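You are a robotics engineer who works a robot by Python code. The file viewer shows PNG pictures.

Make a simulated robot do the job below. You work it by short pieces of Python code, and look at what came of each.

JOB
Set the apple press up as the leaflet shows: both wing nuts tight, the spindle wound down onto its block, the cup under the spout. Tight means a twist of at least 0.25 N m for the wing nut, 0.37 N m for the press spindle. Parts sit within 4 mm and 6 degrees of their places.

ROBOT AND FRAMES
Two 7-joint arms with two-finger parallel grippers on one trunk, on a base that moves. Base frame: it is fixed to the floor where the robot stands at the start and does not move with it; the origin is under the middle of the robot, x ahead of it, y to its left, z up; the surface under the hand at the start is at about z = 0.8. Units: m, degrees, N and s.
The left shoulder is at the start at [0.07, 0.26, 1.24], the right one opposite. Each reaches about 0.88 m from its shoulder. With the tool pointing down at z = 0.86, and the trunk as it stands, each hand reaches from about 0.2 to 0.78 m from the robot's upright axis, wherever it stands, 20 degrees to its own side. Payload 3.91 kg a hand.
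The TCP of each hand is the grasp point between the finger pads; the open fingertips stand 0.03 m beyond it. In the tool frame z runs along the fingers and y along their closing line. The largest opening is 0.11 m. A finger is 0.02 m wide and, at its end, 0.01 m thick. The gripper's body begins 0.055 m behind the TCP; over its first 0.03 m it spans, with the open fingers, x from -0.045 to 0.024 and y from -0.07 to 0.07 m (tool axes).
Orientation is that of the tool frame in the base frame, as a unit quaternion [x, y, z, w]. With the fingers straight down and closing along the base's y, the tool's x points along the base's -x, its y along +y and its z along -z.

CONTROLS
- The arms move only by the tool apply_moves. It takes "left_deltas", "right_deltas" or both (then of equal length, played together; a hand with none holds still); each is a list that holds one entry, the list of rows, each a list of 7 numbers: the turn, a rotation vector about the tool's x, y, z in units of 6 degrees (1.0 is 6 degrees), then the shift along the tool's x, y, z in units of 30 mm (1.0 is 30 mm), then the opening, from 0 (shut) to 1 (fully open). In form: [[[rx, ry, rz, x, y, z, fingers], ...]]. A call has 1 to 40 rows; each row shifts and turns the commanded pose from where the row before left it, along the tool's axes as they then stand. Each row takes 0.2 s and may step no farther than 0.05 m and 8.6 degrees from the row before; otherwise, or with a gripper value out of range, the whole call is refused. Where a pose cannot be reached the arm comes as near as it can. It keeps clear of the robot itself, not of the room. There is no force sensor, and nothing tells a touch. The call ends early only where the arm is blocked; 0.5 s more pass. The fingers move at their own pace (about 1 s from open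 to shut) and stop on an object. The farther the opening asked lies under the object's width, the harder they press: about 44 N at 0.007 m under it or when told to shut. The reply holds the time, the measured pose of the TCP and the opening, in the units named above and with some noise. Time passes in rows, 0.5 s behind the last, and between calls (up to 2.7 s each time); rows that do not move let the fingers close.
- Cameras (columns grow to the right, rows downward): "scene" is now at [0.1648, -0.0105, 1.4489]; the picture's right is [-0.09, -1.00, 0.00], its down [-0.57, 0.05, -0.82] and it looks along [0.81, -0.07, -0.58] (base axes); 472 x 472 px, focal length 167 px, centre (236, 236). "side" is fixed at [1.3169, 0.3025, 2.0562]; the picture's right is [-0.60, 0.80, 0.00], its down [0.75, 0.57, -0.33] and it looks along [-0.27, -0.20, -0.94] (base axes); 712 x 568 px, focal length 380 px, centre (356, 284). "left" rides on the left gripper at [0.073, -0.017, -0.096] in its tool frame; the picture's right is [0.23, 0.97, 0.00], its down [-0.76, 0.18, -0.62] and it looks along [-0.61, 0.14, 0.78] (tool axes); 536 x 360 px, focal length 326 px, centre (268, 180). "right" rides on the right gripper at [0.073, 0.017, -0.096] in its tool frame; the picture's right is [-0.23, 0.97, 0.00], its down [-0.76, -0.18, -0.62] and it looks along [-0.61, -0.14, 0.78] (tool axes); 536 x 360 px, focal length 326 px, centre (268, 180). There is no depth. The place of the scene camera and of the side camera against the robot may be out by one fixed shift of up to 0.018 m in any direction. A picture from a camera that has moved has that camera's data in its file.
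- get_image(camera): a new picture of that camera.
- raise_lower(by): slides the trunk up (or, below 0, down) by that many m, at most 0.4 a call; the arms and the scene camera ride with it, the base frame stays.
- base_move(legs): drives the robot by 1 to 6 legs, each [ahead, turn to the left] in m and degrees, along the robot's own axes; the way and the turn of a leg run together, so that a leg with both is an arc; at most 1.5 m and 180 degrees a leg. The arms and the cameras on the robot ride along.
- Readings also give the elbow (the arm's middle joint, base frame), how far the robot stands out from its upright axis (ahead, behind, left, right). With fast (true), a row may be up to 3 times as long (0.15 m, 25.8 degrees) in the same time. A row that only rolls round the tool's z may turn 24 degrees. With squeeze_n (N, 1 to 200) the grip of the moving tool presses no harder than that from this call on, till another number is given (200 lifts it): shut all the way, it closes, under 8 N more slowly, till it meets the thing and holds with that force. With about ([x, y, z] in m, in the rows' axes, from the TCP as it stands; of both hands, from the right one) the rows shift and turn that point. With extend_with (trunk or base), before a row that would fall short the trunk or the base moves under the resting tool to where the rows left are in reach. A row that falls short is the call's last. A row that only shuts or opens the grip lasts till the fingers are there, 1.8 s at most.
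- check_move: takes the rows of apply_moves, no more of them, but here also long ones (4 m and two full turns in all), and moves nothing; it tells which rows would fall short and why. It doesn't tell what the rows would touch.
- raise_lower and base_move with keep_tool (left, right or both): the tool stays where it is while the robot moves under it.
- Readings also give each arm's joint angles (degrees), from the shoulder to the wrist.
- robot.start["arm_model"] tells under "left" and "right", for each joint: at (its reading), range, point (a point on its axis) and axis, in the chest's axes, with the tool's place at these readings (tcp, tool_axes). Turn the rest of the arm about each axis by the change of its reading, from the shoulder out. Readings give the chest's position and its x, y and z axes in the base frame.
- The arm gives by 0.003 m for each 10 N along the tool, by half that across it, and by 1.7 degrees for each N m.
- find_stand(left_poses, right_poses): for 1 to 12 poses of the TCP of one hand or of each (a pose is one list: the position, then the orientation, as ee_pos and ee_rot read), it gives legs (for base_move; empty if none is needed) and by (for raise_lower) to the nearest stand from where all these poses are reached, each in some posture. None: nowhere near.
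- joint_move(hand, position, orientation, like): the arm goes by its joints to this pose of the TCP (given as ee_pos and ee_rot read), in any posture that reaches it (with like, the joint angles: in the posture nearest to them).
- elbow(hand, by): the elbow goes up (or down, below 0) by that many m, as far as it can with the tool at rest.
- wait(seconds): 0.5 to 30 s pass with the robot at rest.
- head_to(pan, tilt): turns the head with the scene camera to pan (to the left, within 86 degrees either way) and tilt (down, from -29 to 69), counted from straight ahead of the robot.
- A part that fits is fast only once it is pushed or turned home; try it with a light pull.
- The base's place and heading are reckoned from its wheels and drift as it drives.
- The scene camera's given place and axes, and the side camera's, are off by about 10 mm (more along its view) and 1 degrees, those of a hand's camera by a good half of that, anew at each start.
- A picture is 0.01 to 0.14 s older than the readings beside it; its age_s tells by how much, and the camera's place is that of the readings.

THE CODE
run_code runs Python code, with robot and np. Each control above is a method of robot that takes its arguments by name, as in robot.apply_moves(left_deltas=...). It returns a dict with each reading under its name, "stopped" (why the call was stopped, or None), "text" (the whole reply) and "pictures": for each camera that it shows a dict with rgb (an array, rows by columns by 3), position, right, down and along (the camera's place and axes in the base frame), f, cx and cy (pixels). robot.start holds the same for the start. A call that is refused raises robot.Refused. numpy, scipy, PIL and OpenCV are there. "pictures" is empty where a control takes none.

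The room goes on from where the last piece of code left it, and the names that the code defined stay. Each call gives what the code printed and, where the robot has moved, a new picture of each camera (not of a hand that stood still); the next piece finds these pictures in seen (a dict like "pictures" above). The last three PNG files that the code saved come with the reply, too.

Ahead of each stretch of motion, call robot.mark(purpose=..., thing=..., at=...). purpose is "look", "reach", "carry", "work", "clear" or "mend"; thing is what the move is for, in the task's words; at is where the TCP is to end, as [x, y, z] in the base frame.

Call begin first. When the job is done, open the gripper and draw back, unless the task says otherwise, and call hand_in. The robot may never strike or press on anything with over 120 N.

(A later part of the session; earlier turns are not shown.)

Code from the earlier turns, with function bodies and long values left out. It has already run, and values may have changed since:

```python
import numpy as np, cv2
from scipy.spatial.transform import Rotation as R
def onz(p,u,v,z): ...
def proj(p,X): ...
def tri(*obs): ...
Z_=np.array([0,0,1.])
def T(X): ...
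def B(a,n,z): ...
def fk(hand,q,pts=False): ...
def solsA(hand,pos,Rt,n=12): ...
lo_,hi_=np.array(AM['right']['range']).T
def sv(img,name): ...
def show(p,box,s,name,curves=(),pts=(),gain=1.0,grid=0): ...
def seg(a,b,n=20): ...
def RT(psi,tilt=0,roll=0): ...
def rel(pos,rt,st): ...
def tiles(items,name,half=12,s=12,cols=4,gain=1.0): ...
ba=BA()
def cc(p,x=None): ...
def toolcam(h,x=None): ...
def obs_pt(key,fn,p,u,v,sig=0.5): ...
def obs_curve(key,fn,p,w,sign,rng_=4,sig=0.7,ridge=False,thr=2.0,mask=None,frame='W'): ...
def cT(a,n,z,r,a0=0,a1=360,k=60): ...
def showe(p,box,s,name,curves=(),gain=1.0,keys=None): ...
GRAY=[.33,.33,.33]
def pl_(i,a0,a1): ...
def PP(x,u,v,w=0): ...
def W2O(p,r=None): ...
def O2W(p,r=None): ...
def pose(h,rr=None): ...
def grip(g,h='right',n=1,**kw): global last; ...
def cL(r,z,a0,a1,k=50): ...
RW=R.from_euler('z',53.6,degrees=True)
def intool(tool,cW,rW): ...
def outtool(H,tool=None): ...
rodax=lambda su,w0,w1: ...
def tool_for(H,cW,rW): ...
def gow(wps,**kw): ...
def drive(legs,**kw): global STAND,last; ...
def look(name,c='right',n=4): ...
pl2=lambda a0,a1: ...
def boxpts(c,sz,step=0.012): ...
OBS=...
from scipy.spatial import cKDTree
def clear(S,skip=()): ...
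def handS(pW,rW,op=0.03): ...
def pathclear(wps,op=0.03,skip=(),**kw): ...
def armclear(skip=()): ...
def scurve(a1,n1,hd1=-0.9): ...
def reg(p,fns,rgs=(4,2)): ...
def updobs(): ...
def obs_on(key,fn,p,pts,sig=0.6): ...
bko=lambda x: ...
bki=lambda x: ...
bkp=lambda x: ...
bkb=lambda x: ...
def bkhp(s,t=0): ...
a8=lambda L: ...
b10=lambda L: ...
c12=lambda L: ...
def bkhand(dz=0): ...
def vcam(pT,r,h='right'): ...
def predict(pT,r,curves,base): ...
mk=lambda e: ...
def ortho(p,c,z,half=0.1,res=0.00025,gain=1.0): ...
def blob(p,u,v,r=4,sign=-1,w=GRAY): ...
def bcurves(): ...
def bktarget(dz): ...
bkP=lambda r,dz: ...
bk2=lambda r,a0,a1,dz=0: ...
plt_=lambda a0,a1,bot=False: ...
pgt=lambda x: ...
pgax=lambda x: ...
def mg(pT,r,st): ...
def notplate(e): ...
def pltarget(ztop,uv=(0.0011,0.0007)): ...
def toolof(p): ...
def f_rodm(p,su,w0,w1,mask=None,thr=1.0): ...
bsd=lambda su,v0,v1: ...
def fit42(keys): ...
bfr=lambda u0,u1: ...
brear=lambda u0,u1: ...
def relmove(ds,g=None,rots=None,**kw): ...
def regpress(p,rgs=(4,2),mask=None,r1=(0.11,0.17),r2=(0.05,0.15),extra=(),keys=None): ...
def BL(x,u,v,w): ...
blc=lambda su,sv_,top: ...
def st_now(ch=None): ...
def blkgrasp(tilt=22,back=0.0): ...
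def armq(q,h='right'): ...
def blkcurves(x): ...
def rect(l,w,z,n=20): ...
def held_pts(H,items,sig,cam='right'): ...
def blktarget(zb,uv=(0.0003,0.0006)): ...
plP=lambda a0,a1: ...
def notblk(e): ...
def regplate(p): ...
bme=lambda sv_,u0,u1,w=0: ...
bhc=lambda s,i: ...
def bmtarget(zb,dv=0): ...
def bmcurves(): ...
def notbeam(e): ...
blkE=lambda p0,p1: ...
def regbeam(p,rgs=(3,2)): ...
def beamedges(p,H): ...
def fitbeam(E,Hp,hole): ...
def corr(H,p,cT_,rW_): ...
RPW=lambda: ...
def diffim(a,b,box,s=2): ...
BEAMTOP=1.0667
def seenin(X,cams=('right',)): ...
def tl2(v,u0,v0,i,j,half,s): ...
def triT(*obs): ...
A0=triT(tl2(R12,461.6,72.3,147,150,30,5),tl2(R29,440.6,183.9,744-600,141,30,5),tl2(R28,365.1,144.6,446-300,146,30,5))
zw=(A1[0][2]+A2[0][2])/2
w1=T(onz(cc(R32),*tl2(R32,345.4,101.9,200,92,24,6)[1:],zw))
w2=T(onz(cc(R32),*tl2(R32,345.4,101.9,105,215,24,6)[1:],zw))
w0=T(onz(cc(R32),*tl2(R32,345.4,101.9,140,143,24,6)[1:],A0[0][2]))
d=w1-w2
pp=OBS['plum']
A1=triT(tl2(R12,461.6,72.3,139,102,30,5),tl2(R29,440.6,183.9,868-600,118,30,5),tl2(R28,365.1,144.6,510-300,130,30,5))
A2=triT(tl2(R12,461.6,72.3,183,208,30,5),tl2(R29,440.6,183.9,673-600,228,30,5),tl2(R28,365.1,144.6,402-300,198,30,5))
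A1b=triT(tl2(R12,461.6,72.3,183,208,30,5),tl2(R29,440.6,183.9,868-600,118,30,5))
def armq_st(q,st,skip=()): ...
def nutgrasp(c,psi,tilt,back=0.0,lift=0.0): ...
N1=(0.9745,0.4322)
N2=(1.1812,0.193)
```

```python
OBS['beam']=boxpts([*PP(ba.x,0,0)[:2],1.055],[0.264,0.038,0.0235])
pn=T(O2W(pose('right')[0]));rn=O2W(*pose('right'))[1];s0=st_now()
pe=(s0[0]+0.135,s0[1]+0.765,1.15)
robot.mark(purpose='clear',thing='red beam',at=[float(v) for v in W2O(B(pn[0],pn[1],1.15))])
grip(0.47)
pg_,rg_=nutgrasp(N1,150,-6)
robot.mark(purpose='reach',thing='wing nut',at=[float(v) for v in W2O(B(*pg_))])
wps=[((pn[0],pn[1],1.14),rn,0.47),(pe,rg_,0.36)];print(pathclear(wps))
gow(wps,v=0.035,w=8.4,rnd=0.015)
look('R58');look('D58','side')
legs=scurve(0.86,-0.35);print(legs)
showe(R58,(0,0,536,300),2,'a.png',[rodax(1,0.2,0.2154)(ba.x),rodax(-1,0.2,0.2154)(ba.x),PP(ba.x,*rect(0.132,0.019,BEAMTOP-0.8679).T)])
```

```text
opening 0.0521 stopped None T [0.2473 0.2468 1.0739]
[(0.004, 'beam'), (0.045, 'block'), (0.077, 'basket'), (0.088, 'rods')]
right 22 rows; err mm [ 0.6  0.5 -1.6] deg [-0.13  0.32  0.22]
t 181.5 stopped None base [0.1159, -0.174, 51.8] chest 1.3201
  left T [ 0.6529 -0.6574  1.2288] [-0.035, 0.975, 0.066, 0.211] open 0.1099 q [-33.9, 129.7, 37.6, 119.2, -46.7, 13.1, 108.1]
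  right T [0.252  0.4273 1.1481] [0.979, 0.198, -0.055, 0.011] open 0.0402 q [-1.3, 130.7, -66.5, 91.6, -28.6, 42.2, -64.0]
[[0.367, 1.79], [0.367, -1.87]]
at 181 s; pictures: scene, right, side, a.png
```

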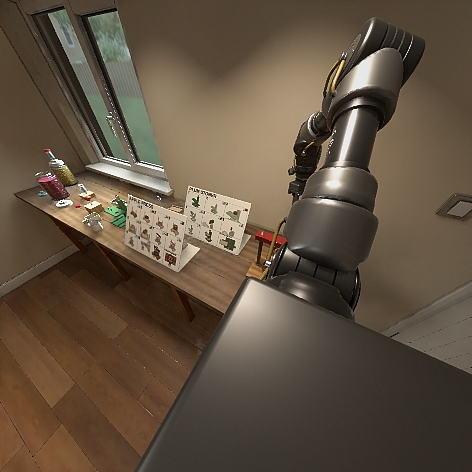

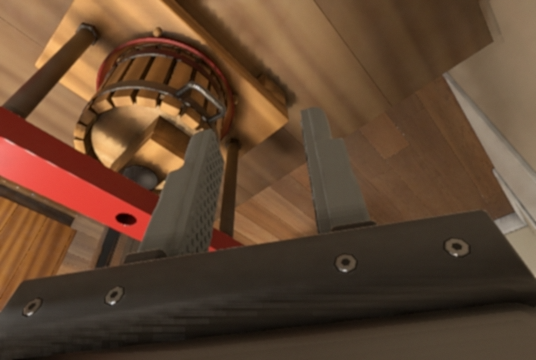

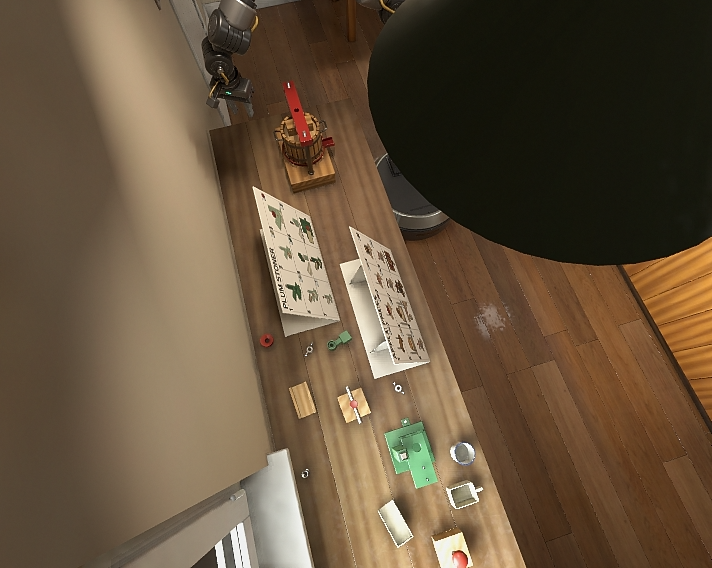

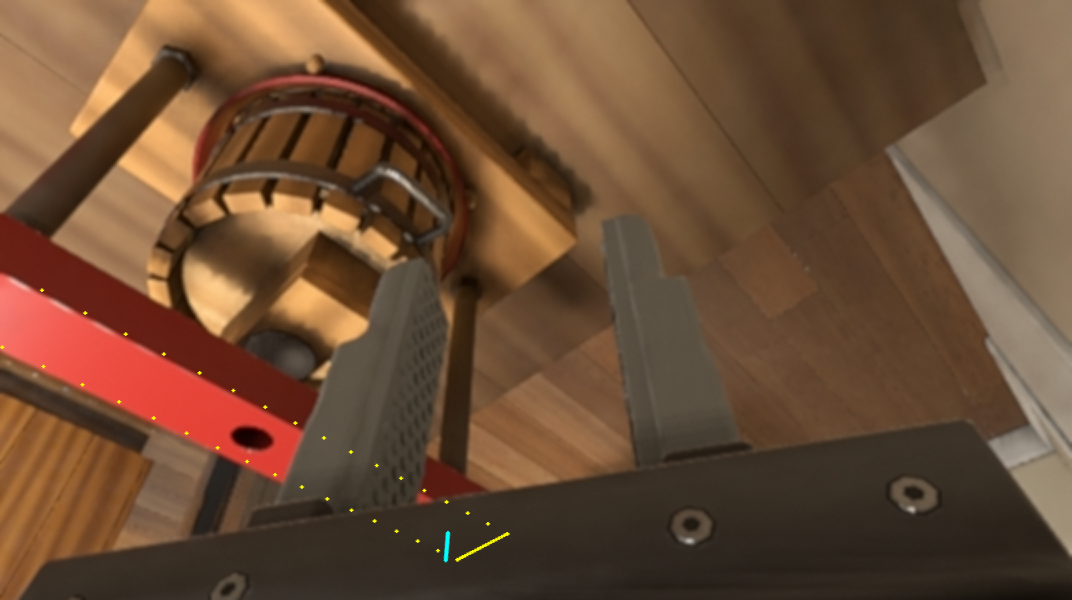

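```python
drive([[0.734,-0.08]])
look('R59');look('D59','side')
print(T(O2W(pose('right')[0])))
pp=OBS['plum']
showe(R59,(0,0,536,300),2.5,'a.png',[cT(*N1,0.81,0.0105,0,360,20),pp[pp[:,0]>0.905],pl2(0.92,1.1)(ba.x),pl_(1,0.92,1.1)(ba.x)])
```

```text
stand 9 at [ 0.8609 -0.3333] heading -1.4 stopped None t 185.6
[0.9879 0.4286 1.149 ]
at 186 s; pictures: scene, right, left, side, a.png
```

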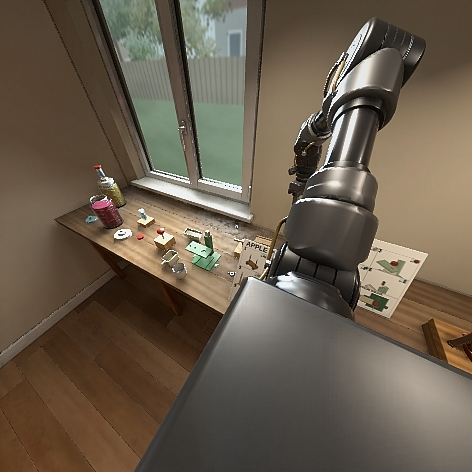

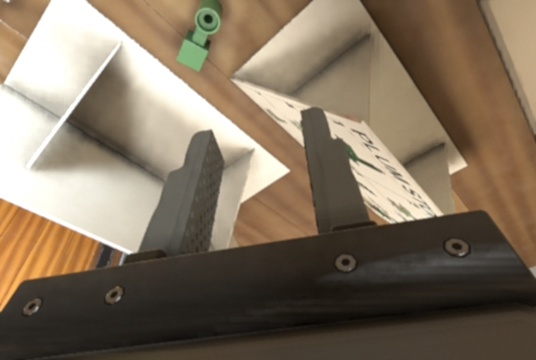

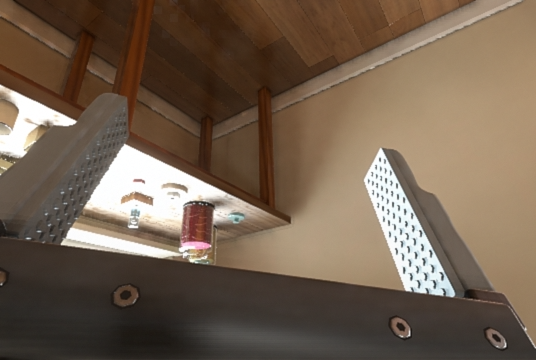

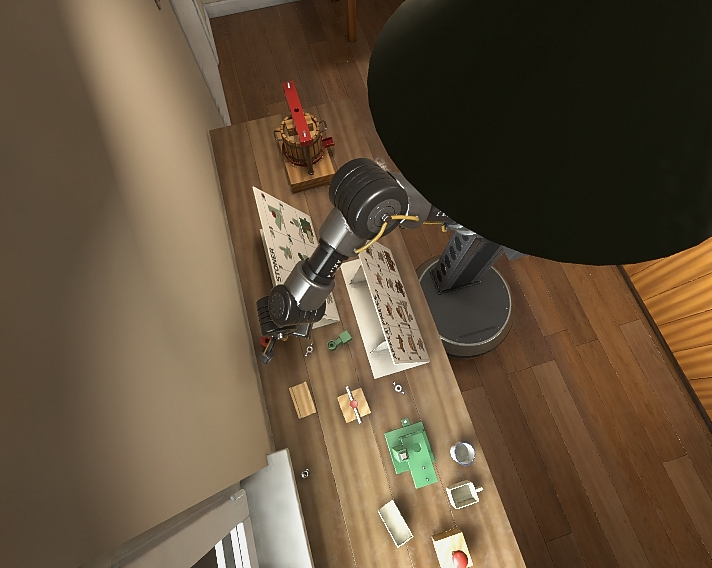

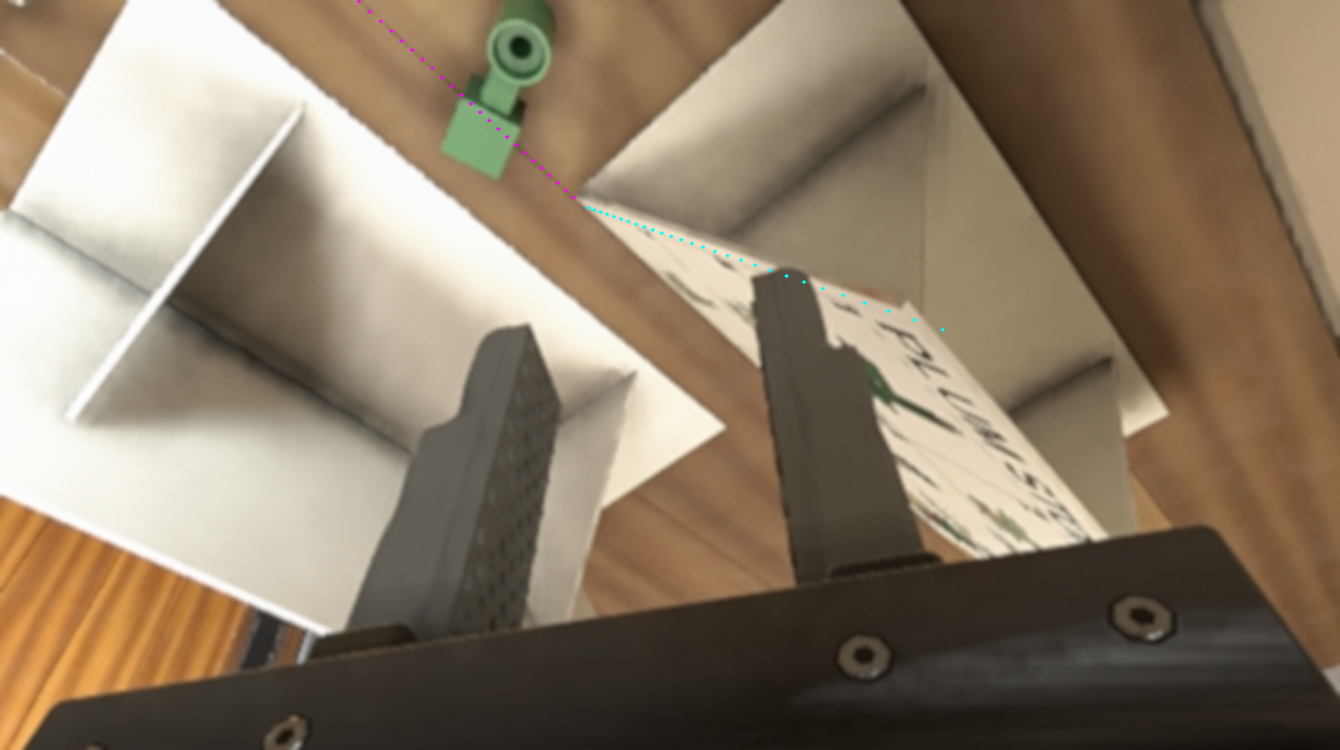

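```python
X,e=tri((cc(R59),908/2.5,302/2.5),(cc(D49),240+207/5,180+662/5));print(T(X),e,T(onz(cc(R59),578/2.5,200/2.5,0.803)),T(onz(cc(R59),908/2.5,302/2.5,1.067)))
Xc=T(X);OBS['plum']=np.vstack([OBS['plum'],seg([0.912,0.303,0.803],Xc,60)])
for tl in(-6,-8):
    pg_,rg_=nutgrasp(N1,150,tl);ph_,_=nutgrasp(N1,150,tl,0.045)
    wps=[((1.012,0.44,1.08),rg_,0.36),((1.012,0.44,0.95),rg_,0.36),(ph_,rg_,0.36)]
    print(tl,pathclear(wps),pathclear(wps+[(pg_,rg_,0.36)]))
```

```text
[0.9073 0.4587 1.0526] [0.0043, 0.0043] [0.9182 0.3046 0.803 ] [0.9214 0.4585 1.067 ]
-6 [(0.025, 'wn1'), (0.029, 'plum'), (0.04, 'lever'), (0.048, 'table')] [(-0.004, 'wn1'), (0.003, 'table'), (0.025, 'plum'), (0.029, 'lever')]
-8 [(0.025, 'wn1'), (0.036, 'plum'), (0.04, 'lever'), (0.048, 'table')] [(-0.003, 'wn1'), (0.003, 'table'), (0.029, 'lever'), (0.032, 'plum')]
at 186 s; pictures: none, as the robot has not moved
```

```python
obs_pt('lfd',lambda x:np.array([0.9136,0.3065,0.803]),R59,578/2.5,200/2.5,1.0)
reg(R59,[lambda rg:obs_curve('pk1',pl_(1,1.0,1.06),R59,GRAY,0,rg,ridge=True,thr=0.4)],rgs=(4,2))
Xc=T(onz(cc(R59),908/2.5,302/2.5,1.067));print(Xc);OBS['plum']=np.vstack([OBS['plum'][:-60],seg([0.9136,0.3065,0.803],Xc,60)])
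pg_,rg_=nutgrasp(N1,150,-8);ph_,_=nutgrasp(N1,150,-8,0.04)
wps=[((1.012,0.44,1.08),rg_,0.36),((1.008,0.44,0.95),rg_,0.36),(ph_,rg_,0.36)];print(pathclear(wps))
gow(wps,v=0.035,rnd=0.03);armclear()
look('R60',n=6)
showe(R60,(160,20,400,200),5,'a.png',[cT(*N1,0.81,0.0105,0,360,20)])
```

```text
{'lfd@R59': 0.8, 'pk1@R59': 0.4}
st9 [-0.0103 -0.0225  0.0218] +- [0.006  0.0017 0.0092]
vR59 [ 0.  0.  0. -0.  0. -0.] +- [0.0004 0.0004 0.0004 0.001  0.001  0.001 ]
[0.9176 0.4587 1.067 ]
[(0.02, 'wn1'), (0.028, 'plum'), (0.039, 'lever'), (0.043, 'table')]
right 10 rows; err mm [ 2.   0.4 -0. ] deg [-0.05 -0.1  -0.11]
t 188.5 stopped None base [0.5747, 0.4002, 51.2] chest 1.321
  left T [ 1.3894 -0.6259  1.2275] [-0.031, 0.975, 0.066, 0.211] open 0.1099 q [-33.9, 129.7, 37.6, 119.2, -46.7, 13.1, 108.1]
  right T [0.9784 0.4633 0.8709] [0.979, 0.192, -0.068, 0.014] open 0.0402 q [-26.6, 92.9, -36.9, 68.9, -36.7, 23.8, -72.8]
elbow [0.9301 0.3051 1.3102] wrist [1.0063 0.4511 1.0603] arm [(0.041, 'plum'), (0.125, 'wall')] hand [(0.02, 'wn1'), (0.029, 'plum'), (0.04, 'lever')]
at 189 s; pictures: scene, right, side, a.png
```

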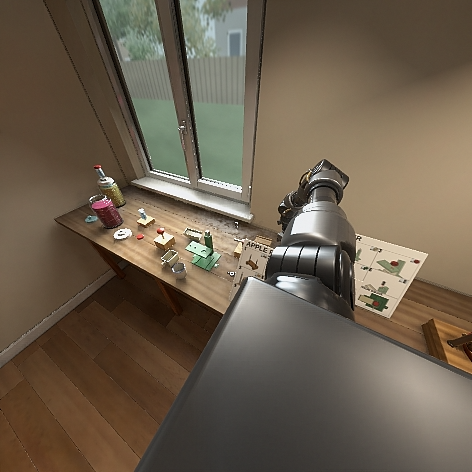

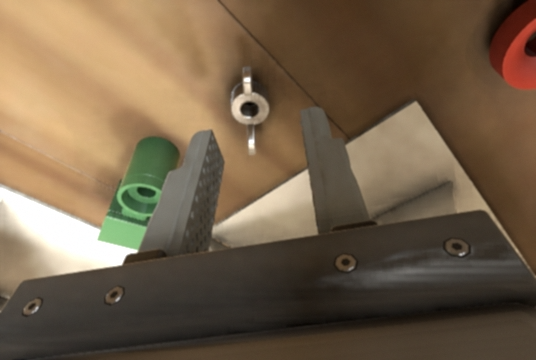

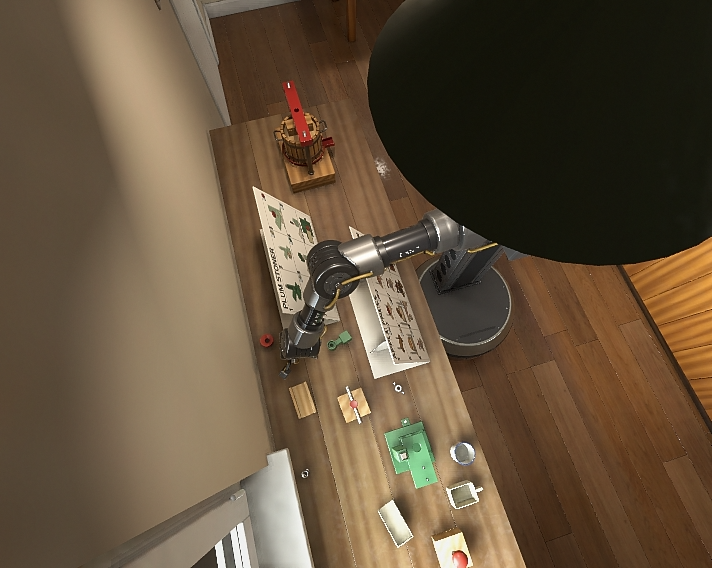

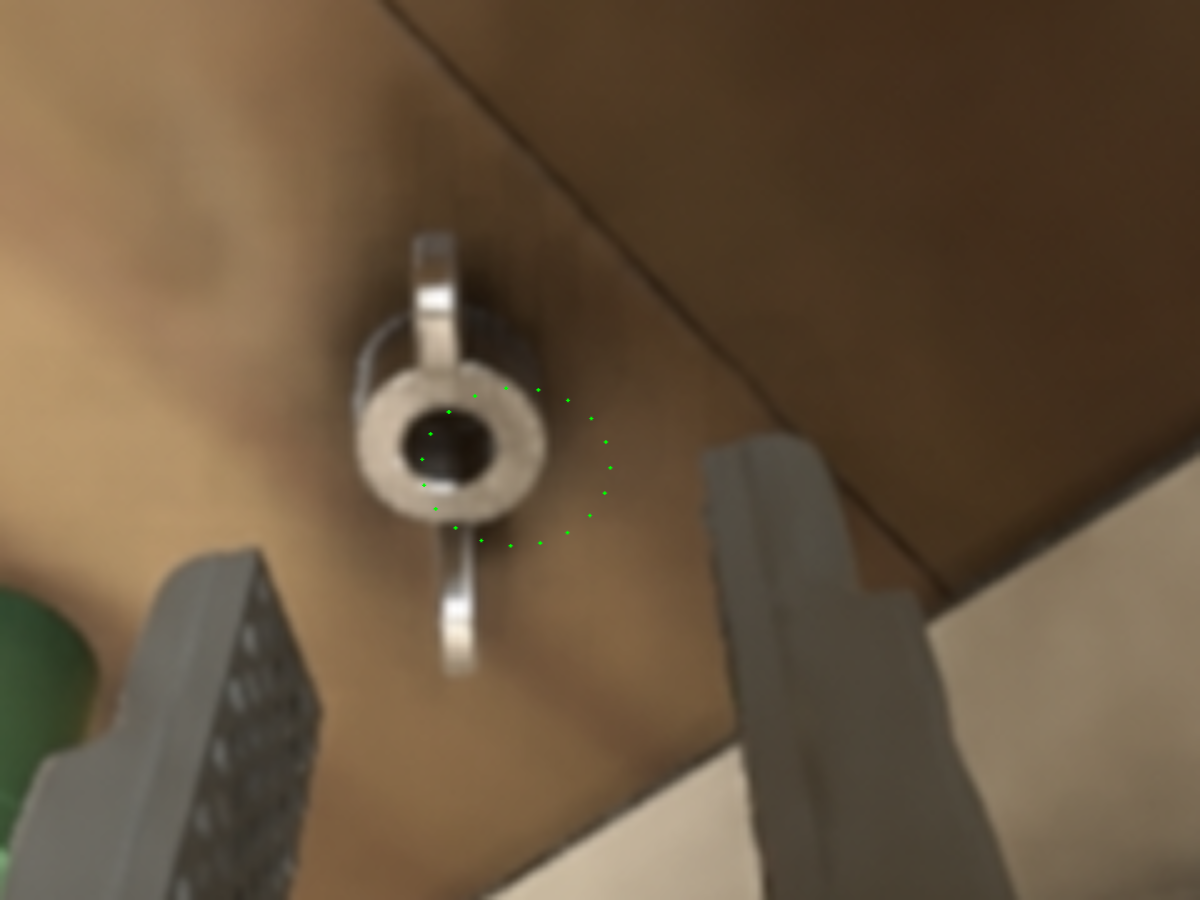

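```python
X=T(onz(cc(R60),160+450/5,20+444/5,0.811));print(X)
ba.add('nut',[X[0],X[1],0.811,0.0106,0.005],[.003,.003,.003,.002,.002])
nc=lambda i,a0,a1,bot=False:(lambda x:cT(*x['nut'][:2],x['zt'][0] if bot else x['nut'][2],x['nut'][i],a0,a1,50))
for rg in(3,2):
    obs_curve('nto',nc(3,0,355),R60,GRAY,0,rg,thr=6);obs_curve('nti',nc(4,0,355),R60,GRAY,0,rg,thr=6)
    obs_on('ntb',nc(3,0,360,True),R60,[(160+365/5,20+338/5),(160+390/5,20+315/5),(160+490/5,20+305/5),(160+525/5,20+335/5)],0.8)
    ba.solve(['nut'],[k for k in ba.obs if k.endswith('@R60')],verbose=rg==2)
ba.p('nut')
wa=T(onz(cc(R60),160+436/5,20+298/5,0.819));wb=T(onz(cc(R60),160+458/5,20+640/5,0.819));d=wb-wa;print(wa,wb,np.degrees(np.arctan2(-d[1],d[0])))
showe(R60,(215,55,285,165),8,'a.png',[nc(3,0,360)(ba.x),nc(4,0,360)(ba.x),nc(3,0,360,True)(ba.x)],gain=1.5)
```

```text
[0.9824 0.4298 0.811 ]
rms {'nto@R60': 0.3, 'nti@R60': 0.2, 'ntb@R60': 0.6}
nut [0.983  0.4303 0.8125 0.0102 0.005 ] +- [0.0003 0.0003 0.0006 0.0001 0.0001]
[0.9987 0.4446 0.819 ] [0.9669 0.4155 0.819 ] 137.54302769362084
at 189 s; pictures: a.png
```

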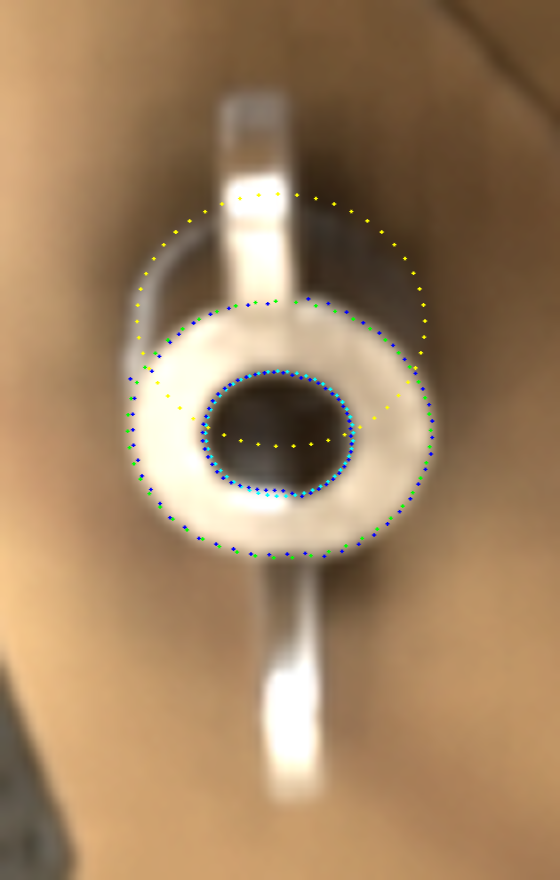

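```python
N1=(0.9828,0.4301)
pg_,rg_=nutgrasp(N1,142,-8);pa_,_=nutgrasp(N1,142,-8,0.02)
wps=[(pa_,rg_,0.33),(pg_,rg_,0.3)];print(pathclear(wps,skip=('wn1',)))
gow(wps,v=0.012,rnd=0.005)
grip(0)
look('R61',n=6);TOOL61=O2W(*pose('right'))
HN0=intool(TOOL61,B(*N1,0.8115),RW*R.from_euler('z',137.5,degrees=True));print(HN0[0],HN0[1].as_euler('zyx',degrees=True))
show(dict(toolcam('right'),rgb=R61['rgb']),(180,70,340,220),6,'a.png',[HN0[0]+HN0[1].apply(cL(r,0,0,360,30)) for r in(0.0103,0.005)],gain=1.4)
```

```text
[(0.003, 'table'), (0.03, 'plum'), (0.033, 'lever'), (0.084, 'wall')]
right 5 rows; err mm [0.7 1.2 0.2] deg [ 0.11 -0.02 -0.03]
t 190.5 stopped None base [0.5747, 0.4002, 51.2] chest 1.321
  left T [ 1.3895 -0.6261  1.2275] [-0.031, 0.975, 0.066, 0.211] open 0.1099 q [-33.9, 129.7, 37.6, 119.2, -46.7, 13.1, 108.1]
  right T [0.9807 0.4575 0.832 ] [0.99, 0.124, -0.069, 0.008] open 0.033 q [-16.4, 82.4, -32.5, 58.8, -50.7, 18.1, -78.4]
opening 0.0197 stopped None T [0.9866 0.4319 0.832 ]
[-0.0012  0.001   0.0209] [175.5232  -8.0198 179.8972]
at 191 s; pictures: scene, right, side, a.png
```

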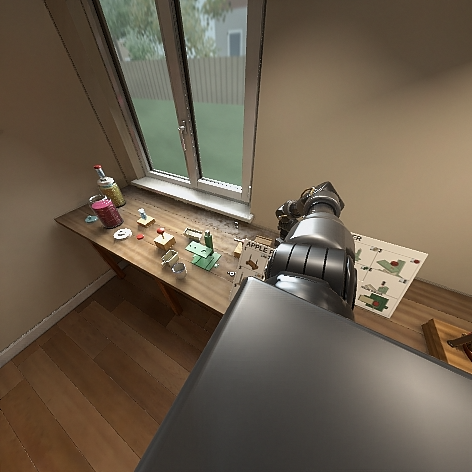

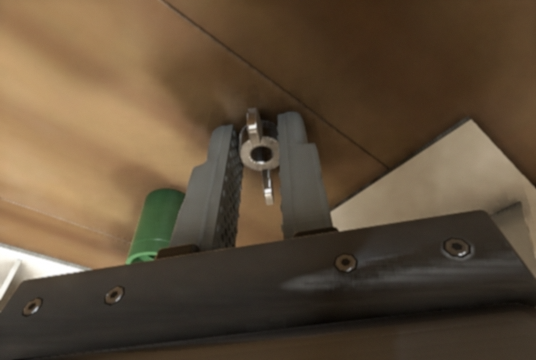

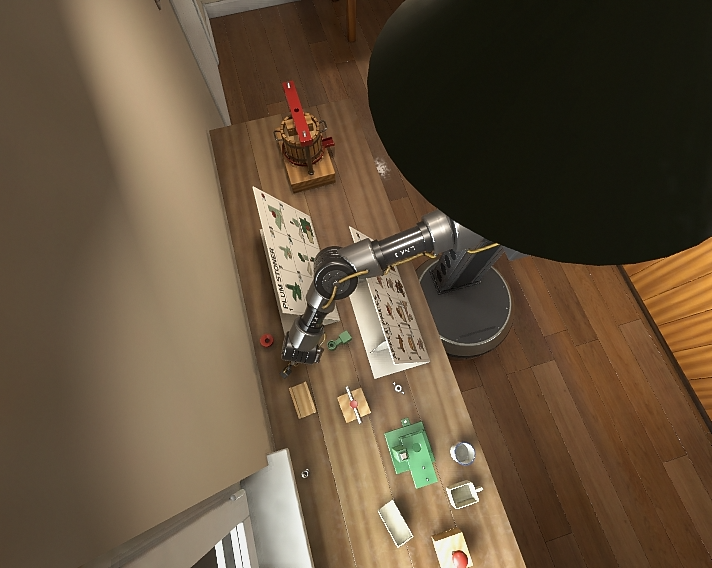

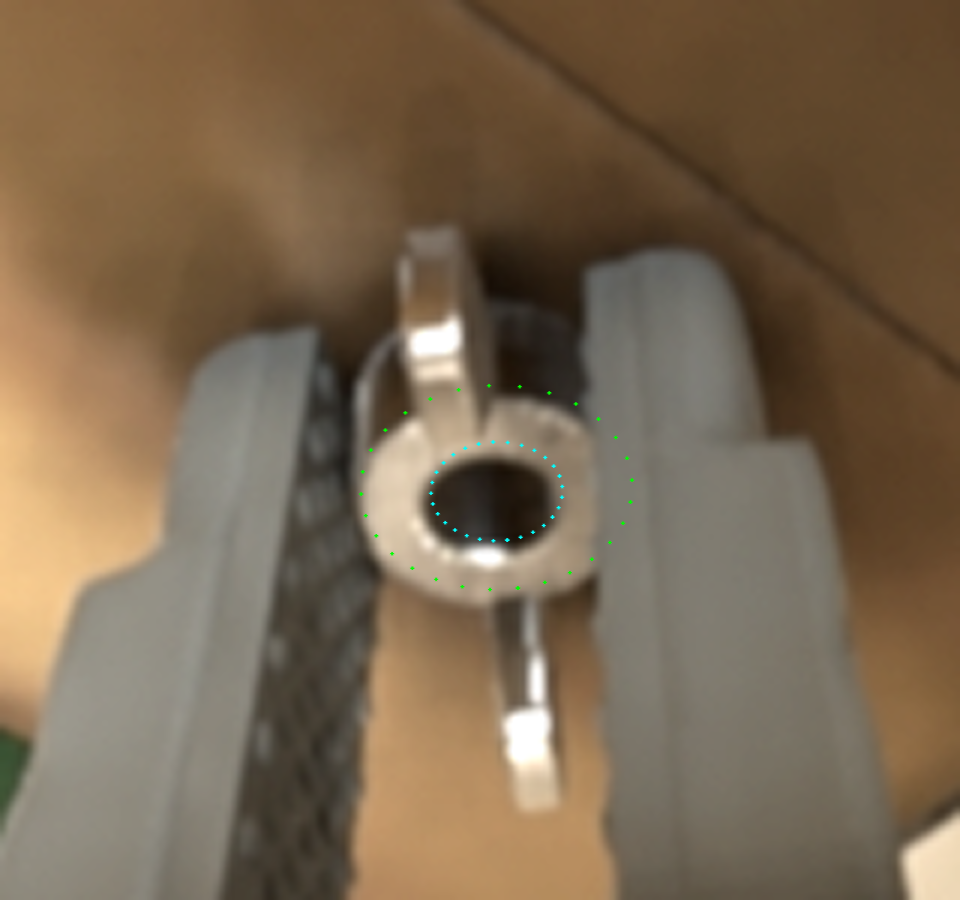

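```python
def fitnut(p,H,botpts,zs=0.0005):
    """H: pose of the nut's bottom centre in the tool; gives it refitted, with height and radii"""
    ba.add('hn',[0,0,0,0.0125,0.0103,0.005,0.0106],[.002,.002,zs,.001,.0003,.0003,.0004])
    cv_=lambda ri,top,a0,a1,k=50:(lambda x:H[0]+H[1].apply(x['hn'][:3]+cL(x['hn'][ri],x['hn'][3]*top,a0,a1,k)))
    q=dict(p);q.pop('open',None)
    def fb(x):
        c_=proj(toolcam('right'),cv_(6,0,0,360,720)(x));pp=np.array(botpts);dd,i=cKDTree(c_).query(pp);tg=np.gradient(c_,axis=0)[i];tg/=np.linalg.norm(tg,axis=1,keepdims=True)
        return (tg[:,0]*(pp-c_[i])[:,1]-tg[:,1]*(pp-c_[i])[:,0])/0.6
    ba.obs['hnb@x']=fb
    for rg in(3,2):
        obs_curve('hno',cv_(4,1,0,355),q,GRAY,0,rg,thr=6,frame='tool',mask=lambda e:e[:,0]<276);obs_curve('hni',cv_(5,1,0,355),q,GRAY,0,rg,thr=6,frame='tool')
        ks=['hnb@x','hno@'+p['name'],'hni@'+p['name']];ba.solve(['hn'],ks,verbose=rg==2)
    ba.p('hn');im=show(dict(toolcam('right'),rgb=p['rgb']),(225,95,305,215),7,None,[cv_(4,1,0,360)(ba.x),cv_(5,1,0,360)(ba.x),cv_(6,0,0,360)(ba.x)],gain=1.4)
    for k in ks: ba.obs.pop(k)
    return (H[0]+H[1].apply(ba.x['hn'][:3]),H[1]),im
Hb=intool(TOOL61,B(*N1,0.7989),RW*R.from_euler('z',137.5,degrees=True))
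HN,im=fitnut(R61,Hb,[(180+360/6,70+365/6),(180+385/6,70+330/6),(180+520/6,70+299/6),(180+560/6,70+308/6)]);sv(im,'a.png');print(HN[0])
def nuttarget(su,zb,ang,H=None):
    pw,rw=tool_for(H or HN,B(*PP(ba.x,su*0.1083,0,zb-ba.x['press'][3])),RW*R.from_euler('z',ang,degrees=True));return tuple(T(pw)),rw
for su in(1,-1):
  for xr,nr in((0.15,-0.38),(0.2,-0.42),(0.15,-0.45)):
    s=(0.248+su*0.108-xr,nr,-0.9,1.32);print(su,xr,nr,[mg(*nuttarget(su,1.083,a),s) for a in(250,200,130,60,0,-60)])
```

```text
rms {'hnb@x': 0.6, 'hno@R61': 0.5, 'hni@R61': 0.3}
hn [ 0.0013 -0.0007  0.0001  0.0124  0.0102  0.005   0.0108] +- [0.0005 0.0001 0.0005 0.0005 0.0001 0.0001 0.0003]
[-0.0007  0.0002  0.0335]
1 0.15 -0.38 [(14, -150), (19, -101), (21, -40), (20, 25), (18, 87), (13, 154)]
1 0.2 -0.42 [(17, -150), (12, -107), (25, -41), (26, 24), (22, 88), (19, 152)]
1 0.15 -0.45 [(8, -164), (21, -113), (23, -49), (23, 14), (20, 76), (21, 142)]
-1 0.15 -0.38 [(14, -150), (19, -101), (12, -41), (20, 25), (18, 87), (13, 154)]
-1 0.2 -0.42 [(9, -155), (15, -100), (17, -35), (26, 24), (24, 86), (20, 152)]
-1 0.15 -0.45 [(13, -158), (22, -114), (24, -51), (24, 14), (21, 75), (16, 145)]
at 191 s; pictures: a.png
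```

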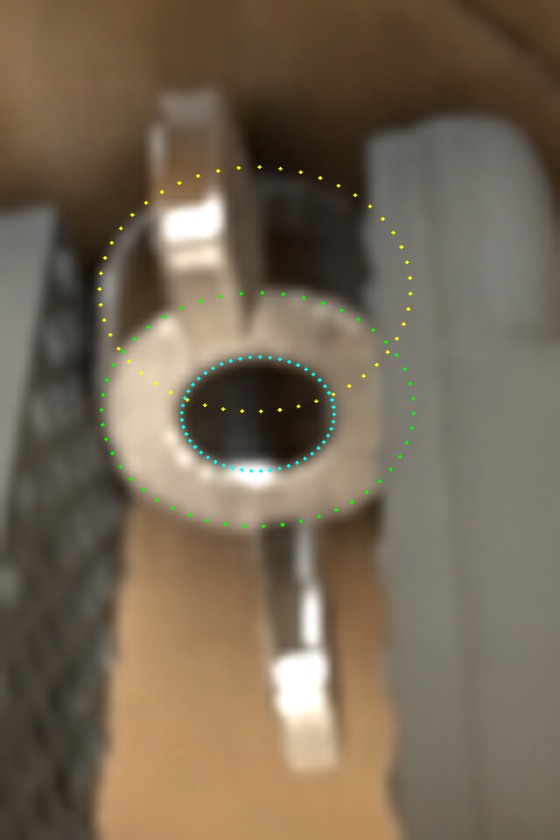

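```python
s0=st_now();pt_,rt_=nuttarget(1,1.122,245)
robot.mark(purpose='carry',thing='wing nut',at=[float(v) for v in W2O(B(*nuttarget(1,1.083,245)[0]))])
pe=(s0[0]+0.17,s0[1]+0.655,pt_[2])
wps=[((0.997,0.436,0.88),rg_,0),((1.015,0.435,1.0),rg_,0),((1.025,0.41,1.12),RT(175,-8),0),(pe,rt_,0)];print(pathclear(wps,skip=('wn1',)))
gow(wps,v=0.035,w=8.4,rnd=0.03);armclear(skip=('wn1',))
OBS.pop('wn1')
legs=scurve(0.356-0.17,-0.41);print(legs)
drive(legs)
look('R62',n=6);look('D62','side')
print(outtool(HN))
beamc=lambda:PP(ba.x,*rect(0.132,0.019,BEAMTOP-0.8679,30).T)
showe(R62,(100,0,460,240),3,'a.png',[PP(ba.x,*(cL(0.0047,0.2154,0,360,20)+[0.1083,0,0]).T),beamc()],gain=1.3)
```

```text
[(0.02, 'table'), (0.034, 'plum'), (0.05, 'lever'), (0.082, 'wall')]
right 20 rows; err mm [0.  0.9 0.4] deg [-0.14  0.13  0.18]
t 195.6 stopped None base [0.5747, 0.4003, 51.2] chest 1.3199
  left T [ 1.3897 -0.6263  1.2275] [-0.031, 0.975, 0.066, 0.211] open 0.1099 q [-33.8, 129.8, 37.6, 119.2, -46.8, 13.3, 108.1]
  right T [1.0196 0.3494 1.1552] [0.483, 0.873, -0.036, 0.061] open 0.0197 q [1.2, 141.9, -59.1, 122.1, -26.5, 16.6, -145.8]
elbow [0.9214 0.1789 1.6015] wrist [1.0344 0.2961 1.3437] arm [(0.244, 'apple'), (0.28, 'wall')] hand [(0.12, 'apple'), (0.172, 'plum'), (0.238, 'holder')]
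[[-0.3364, -11.01], [-0.3364, 11.26]]
stand 10 at [ 0.1789 -0.4091] heading -1.3 stopped None t 200.2
(array([0.3494, 0.2528, 1.1218]), array([  -0.1447,    0.0363, -115.0818]))
at 200 s; pictures: scene, right, left, side, a.png
```

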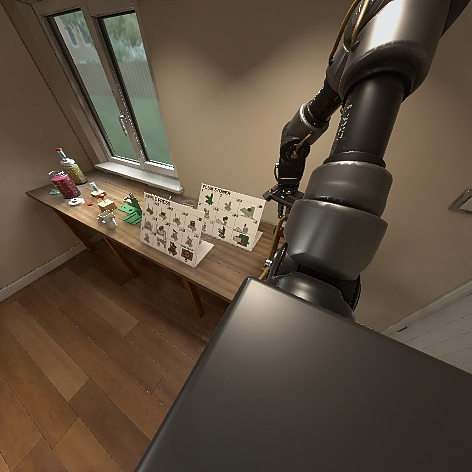

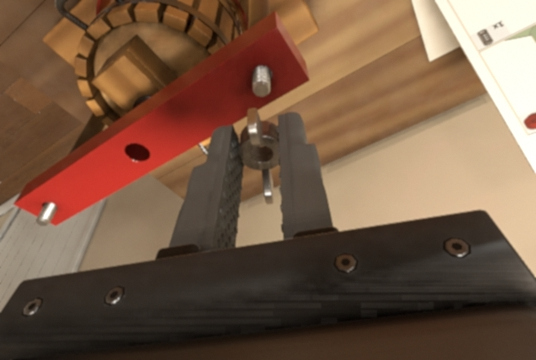

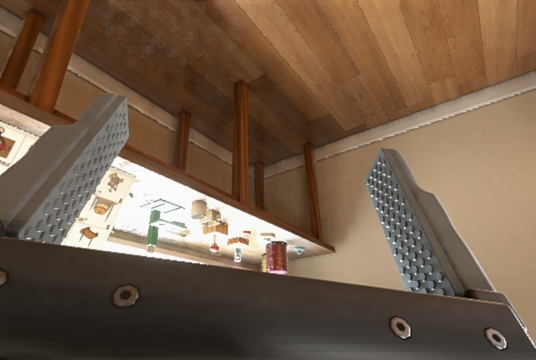

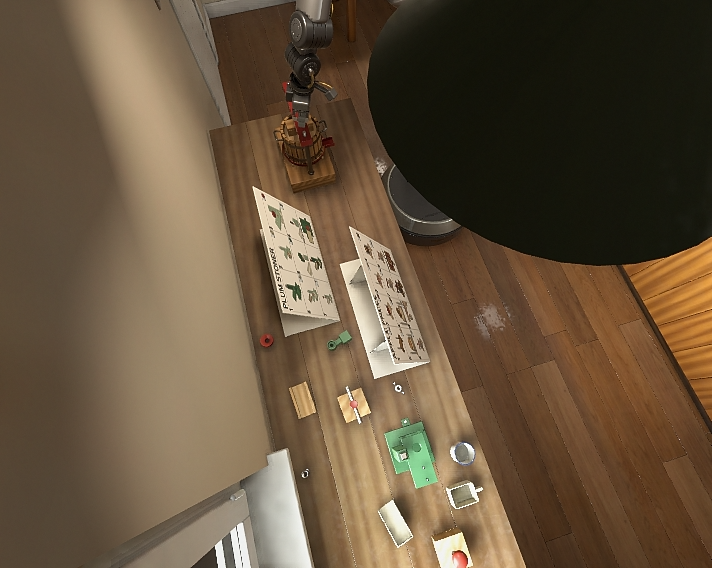

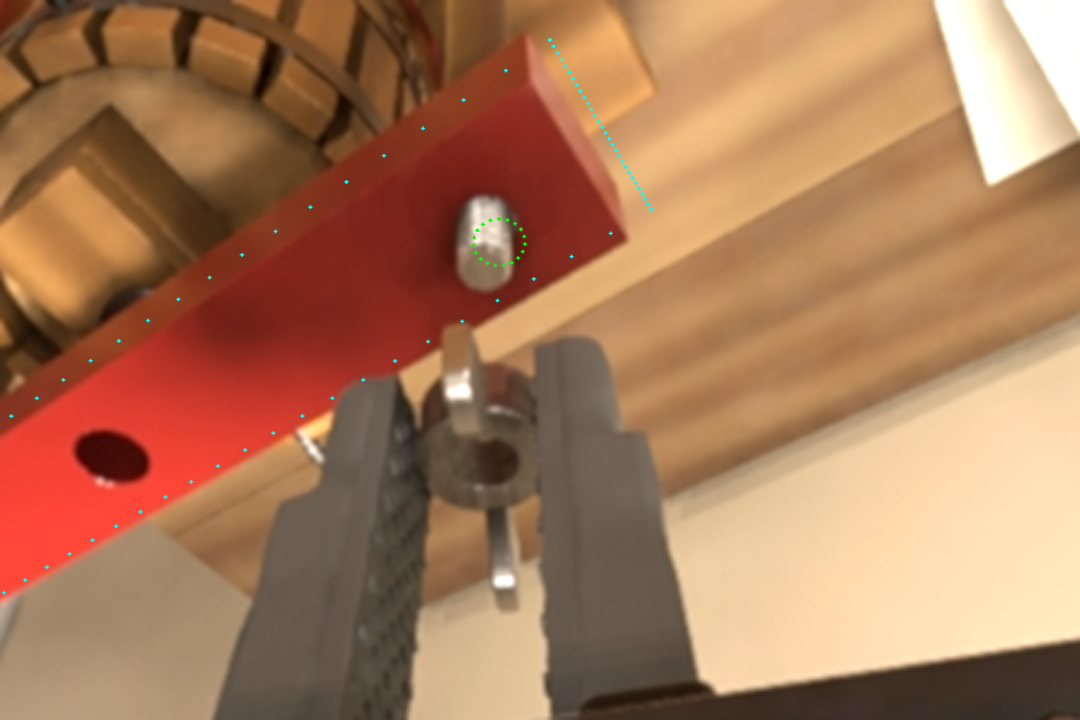

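```python
tiles([(R62,261.7,89,1.4),(R62,44,219,1.2),(R62,137,152,1.4),(R62,276,27,1.6),(R62,309,80,1.4),(R62,16,204,1.2),(R62,56,226,1.2)],'a.png',half=16,s=11,cols=4)
```

```text
at 200 s; pictures: a.png
```

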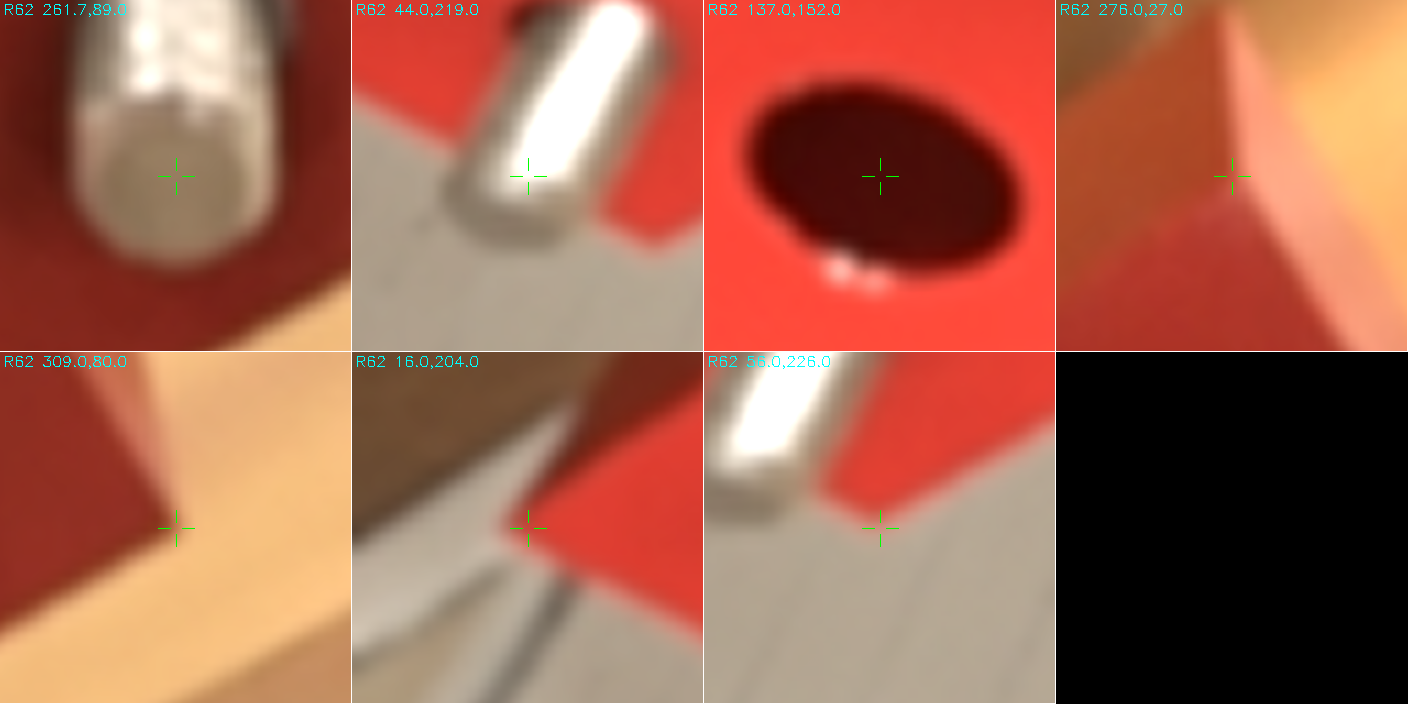

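```python
ba.add('bm2',[0,0,0,0.130,BEAMTOP-0.8679,0.2154],[.0005,.0005,.003,.004,.0007,.0015])
def BP(x,u,v,w=0):
    b=x['bm2'];u,v,w=np.broadcast_arrays(u,v,w);return PP(x,b[0]+u-b[2]*v,b[1]+v+b[2]*u,b[4]+w)
bco=lambda su,sv_:(lambda x:BP(x,su*x['bm2'][3],sv_*0.019));rtp=lambda su:(lambda x:PP(x,su*0.1083,0,x['bm2'][5]))
bed=lambda sv_,u0,u1,w=0:(lambda x:BP(x,np.linspace(u0,u1,30),sv_*0.019,w))
ba.add('vR62',np.zeros(6),[.001]*3+[.0025]*3)
obs_pt('rt+',rtp(1),R62,261.5,89.8,0.5);obs_pt('rt-',rtp(-1),R62,42.5,222.6,0.7);obs_pt('bh0',lambda x:BP(x,0,0),R62,137.4,152.1,0.5)
for k,(su,sv_,u,v) in enumerate([(1,-1,277.2,28.3),(1,1,309.5,80.2),(-1,-1,13.5,204.3),(-1,1,55.8,226.2)]): obs_pt(f'bc{k}',bco(su,sv_),R62,u,v,0.8)
def own(p): return [k for k in ba.obs if k.endswith('@'+p['name'])]
ba.solve(['st10','vR62','bm2'],own(R62))
for rg in(3,2):
    obs_curve('bk2i',bk2(0.0604,-190,-20),R62,GRAY,0,rg);obs_curve('bedr',bed(1,-0.09,0.125),R62,[1,-2,0],0,rg);obs_curve('bedf',bed(-1,-0.11,0.12,-0.0235),R62,[1,-2,0],0,rg)
    obs_curve('pk2',pl2(0.41,0.49),R62,GRAY,1,rg,ridge=True,thr=0.4)
    ba.solve(['st10','vR62','bm2'],own(R62),verbose=rg==2)
ba.p('st10','vR62','bm2');print(outtool(HN,toolof(R62)),rtp(1)(ba.x))
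beamc=lambda:BP(ba.x,*rect(ba.x['bm2'][3],0.019,0,30).T)
showe(R62,(0,0,360,240),3,'a.png',[np.array([rtp(s)(ba.x) for s in(-1,1)]),beamc()],gain=1.3)
```

```text
rms {'rt+@R62': 0.3, 'rt-@R62': 0.5, 'bh0@R62': 0.6, 'bc0@R62': 1.2, 'bc1@R62': 0.4, 'bc2@R62': 0.2, 'bc3@R62': 0.3}
rms {'rt+@R62': 0.2, 'rt-@R62': 0.5, 'bh0@R62': 0.4, 'bc0@R62': 1.2, 'bc1@R62': 0.2, 'bc2@R62': 0.2, 'bc3@R62': 0.4, 'bk2i@R62': 0.5, 'bedr@R62': 0.2, 'bedf@R62': 0.5, 'pk2@R62': 0.1}
st10 [-0.01   -0.0111  0.0272] +- [0.0023 0.0012 0.0032]
vR62 [ 0.      0.0007 -0.0007 -0.0015  0.0008  0.0007] +- [0.001  0.0008 0.0008 0.0015 0.0021 0.002 ]
bm2 [-0.0001  0.0001  0.0032  0.1309  0.1986  0.2152] +- [0.0004 0.0002 0.0021 0.0005 0.0005 0.0005]
(array([0.3545, 0.2503, 1.1222]), array([  -0.3196,   -0.1726, -114.728 ])) [0.3562 0.249  1.0831]
at 200 s; pictures: a.png
```

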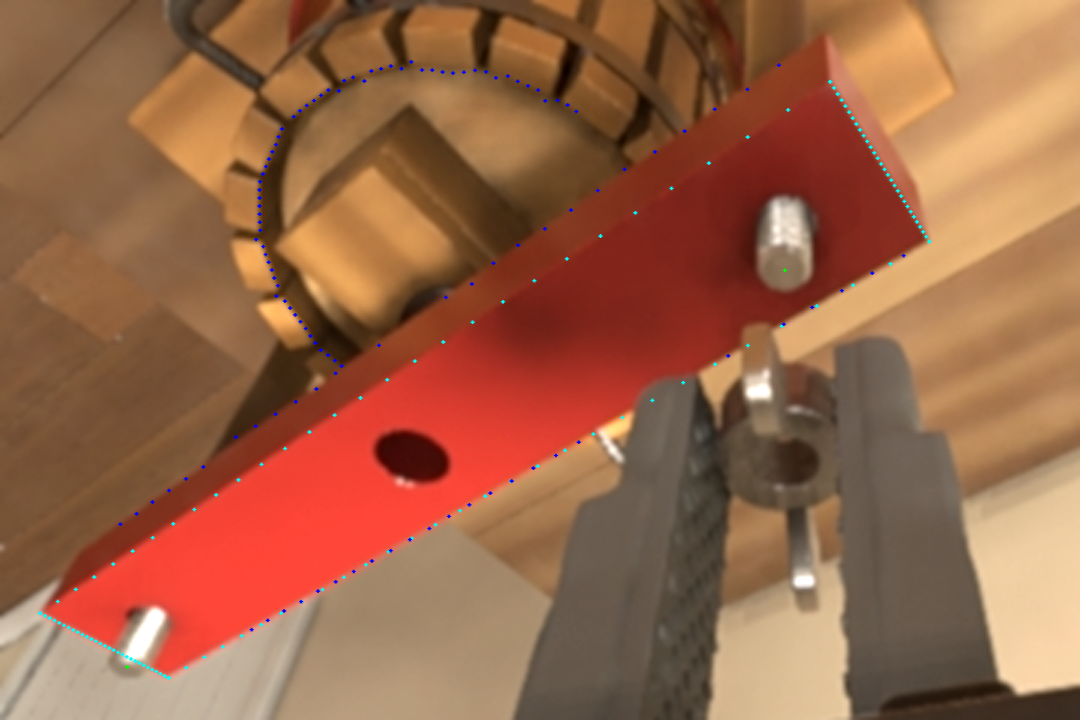

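```python
def nutcorr(p,su,zb,H=None):
    H=H or HN;c_,rv=outtool(H,toolof(p));tl=toolof(p);ax=(tl[1]*H[1]).apply([0,0,1]);q=R.from_rotvec(np.cross(ax,Z_))
    return corr(H,p,PP(ba.x,su*0.1083,0,zb-ba.x['press'][3]),q*tl[1]*H[1])
def notnut(e):
    return ~((e[:,0]>228)&(e[:,0]<292)&(e[:,1]>100))
def regtop(p,prev,rgs=(4,2),su=1,ur=(-0.09,0.125),extra=()):
    ba.add('v'+p['name'],ba.x['v'+prev['name']],[.0012]*3+[.002]*3)
    for rg in rgs:
        obs_curve('bedr',bed(1,*ur),p,[1,-2,0],0,rg,mask=notnut);obs_curve('bedf',bed(-1,*ur,-0.0235),p,[1,-2,0],0,rg,mask=notnut)
        obs_curve('bhc',lambda x:BP(x,*cL(0.0087,0,0,355,40).T),p,[1,0,0],0,rg,mask=notnut)
        obs_curve('bend',lambda x:BP(x,su*x['bm2'][3],np.linspace(-0.016,0.016,20)),p,GRAY,0,rg,mask=notnut)
        for f in extra: f(rg)
        ba.solve(['v'+p['name']],own(p),verbose=rg==rgs[-1])
    ba.p('v'+p['name'])
d,q=nutcorr(R62,1,1.0831+0.003);print(d,q.as_rotvec(degrees=True))
relmove([(d[0],d[1],-0.015),d],rots=[q,q],v=0.009,rnd=0.004)
look('R63',n=6);regtop(R63,R62,ur=(-0.04,0.125));print(outtool(HN,toolof(R63)),rtp(1)(ba.x))
rodc=lambda su:np.vstack([PP(ba.x,*(cL(0.0048,z,0,360,24)+[su*0.1083,0,0]).T) for z in(ba.x['bm2'][4],ba.x['bm2'][5])])
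showe(R63,(60,40,380,260),3.5,'a.png',[rodc(1),beamc()],gain=1.3)
```

```text
[ 0.0016 -0.0012 -0.0361] [0.2778 0.1272 0.    ]
right 6 rows; err mm [-1.4 -0.4 -0.4] deg [-0.31 -0.12 -0.02]
t 202.4 stopped None base [0.1024, -0.087, 51.1] chest 1.3189
  left T [ 0.7208 -0.7156  1.2269] [-0.029, 0.975, 0.065, 0.211] open 0.1099 q [-33.7, 129.8, 37.6, 119.2, -46.8, 13.3, 108.1]
  right T [0.3489 0.2569 1.1182] [0.485, 0.871, -0.036, 0.061] open 0.0197 q [2.6, 135.6, -58.1, 122.4, -30.3, 10.8, -145.4]
rms {'bedr@R63': 0.2, 'bedf@R63': 0.5, 'bhc@R63': 0.3, 'bend@R63': 0.1}
vR63 [ 0.0001  0.0005  0.0005 -0.0015  0.0016  0.0003] +- [0.0004 0.0004 0.0004 0.0019 0.0018 0.0015]
(array([0.3556, 0.2486, 1.0852]), array([  -0.48  ,   -0.1224, -114.7318])) [0.3562 0.249  1.0831]
at 202 s; pictures: scene, right, side, a.png
```

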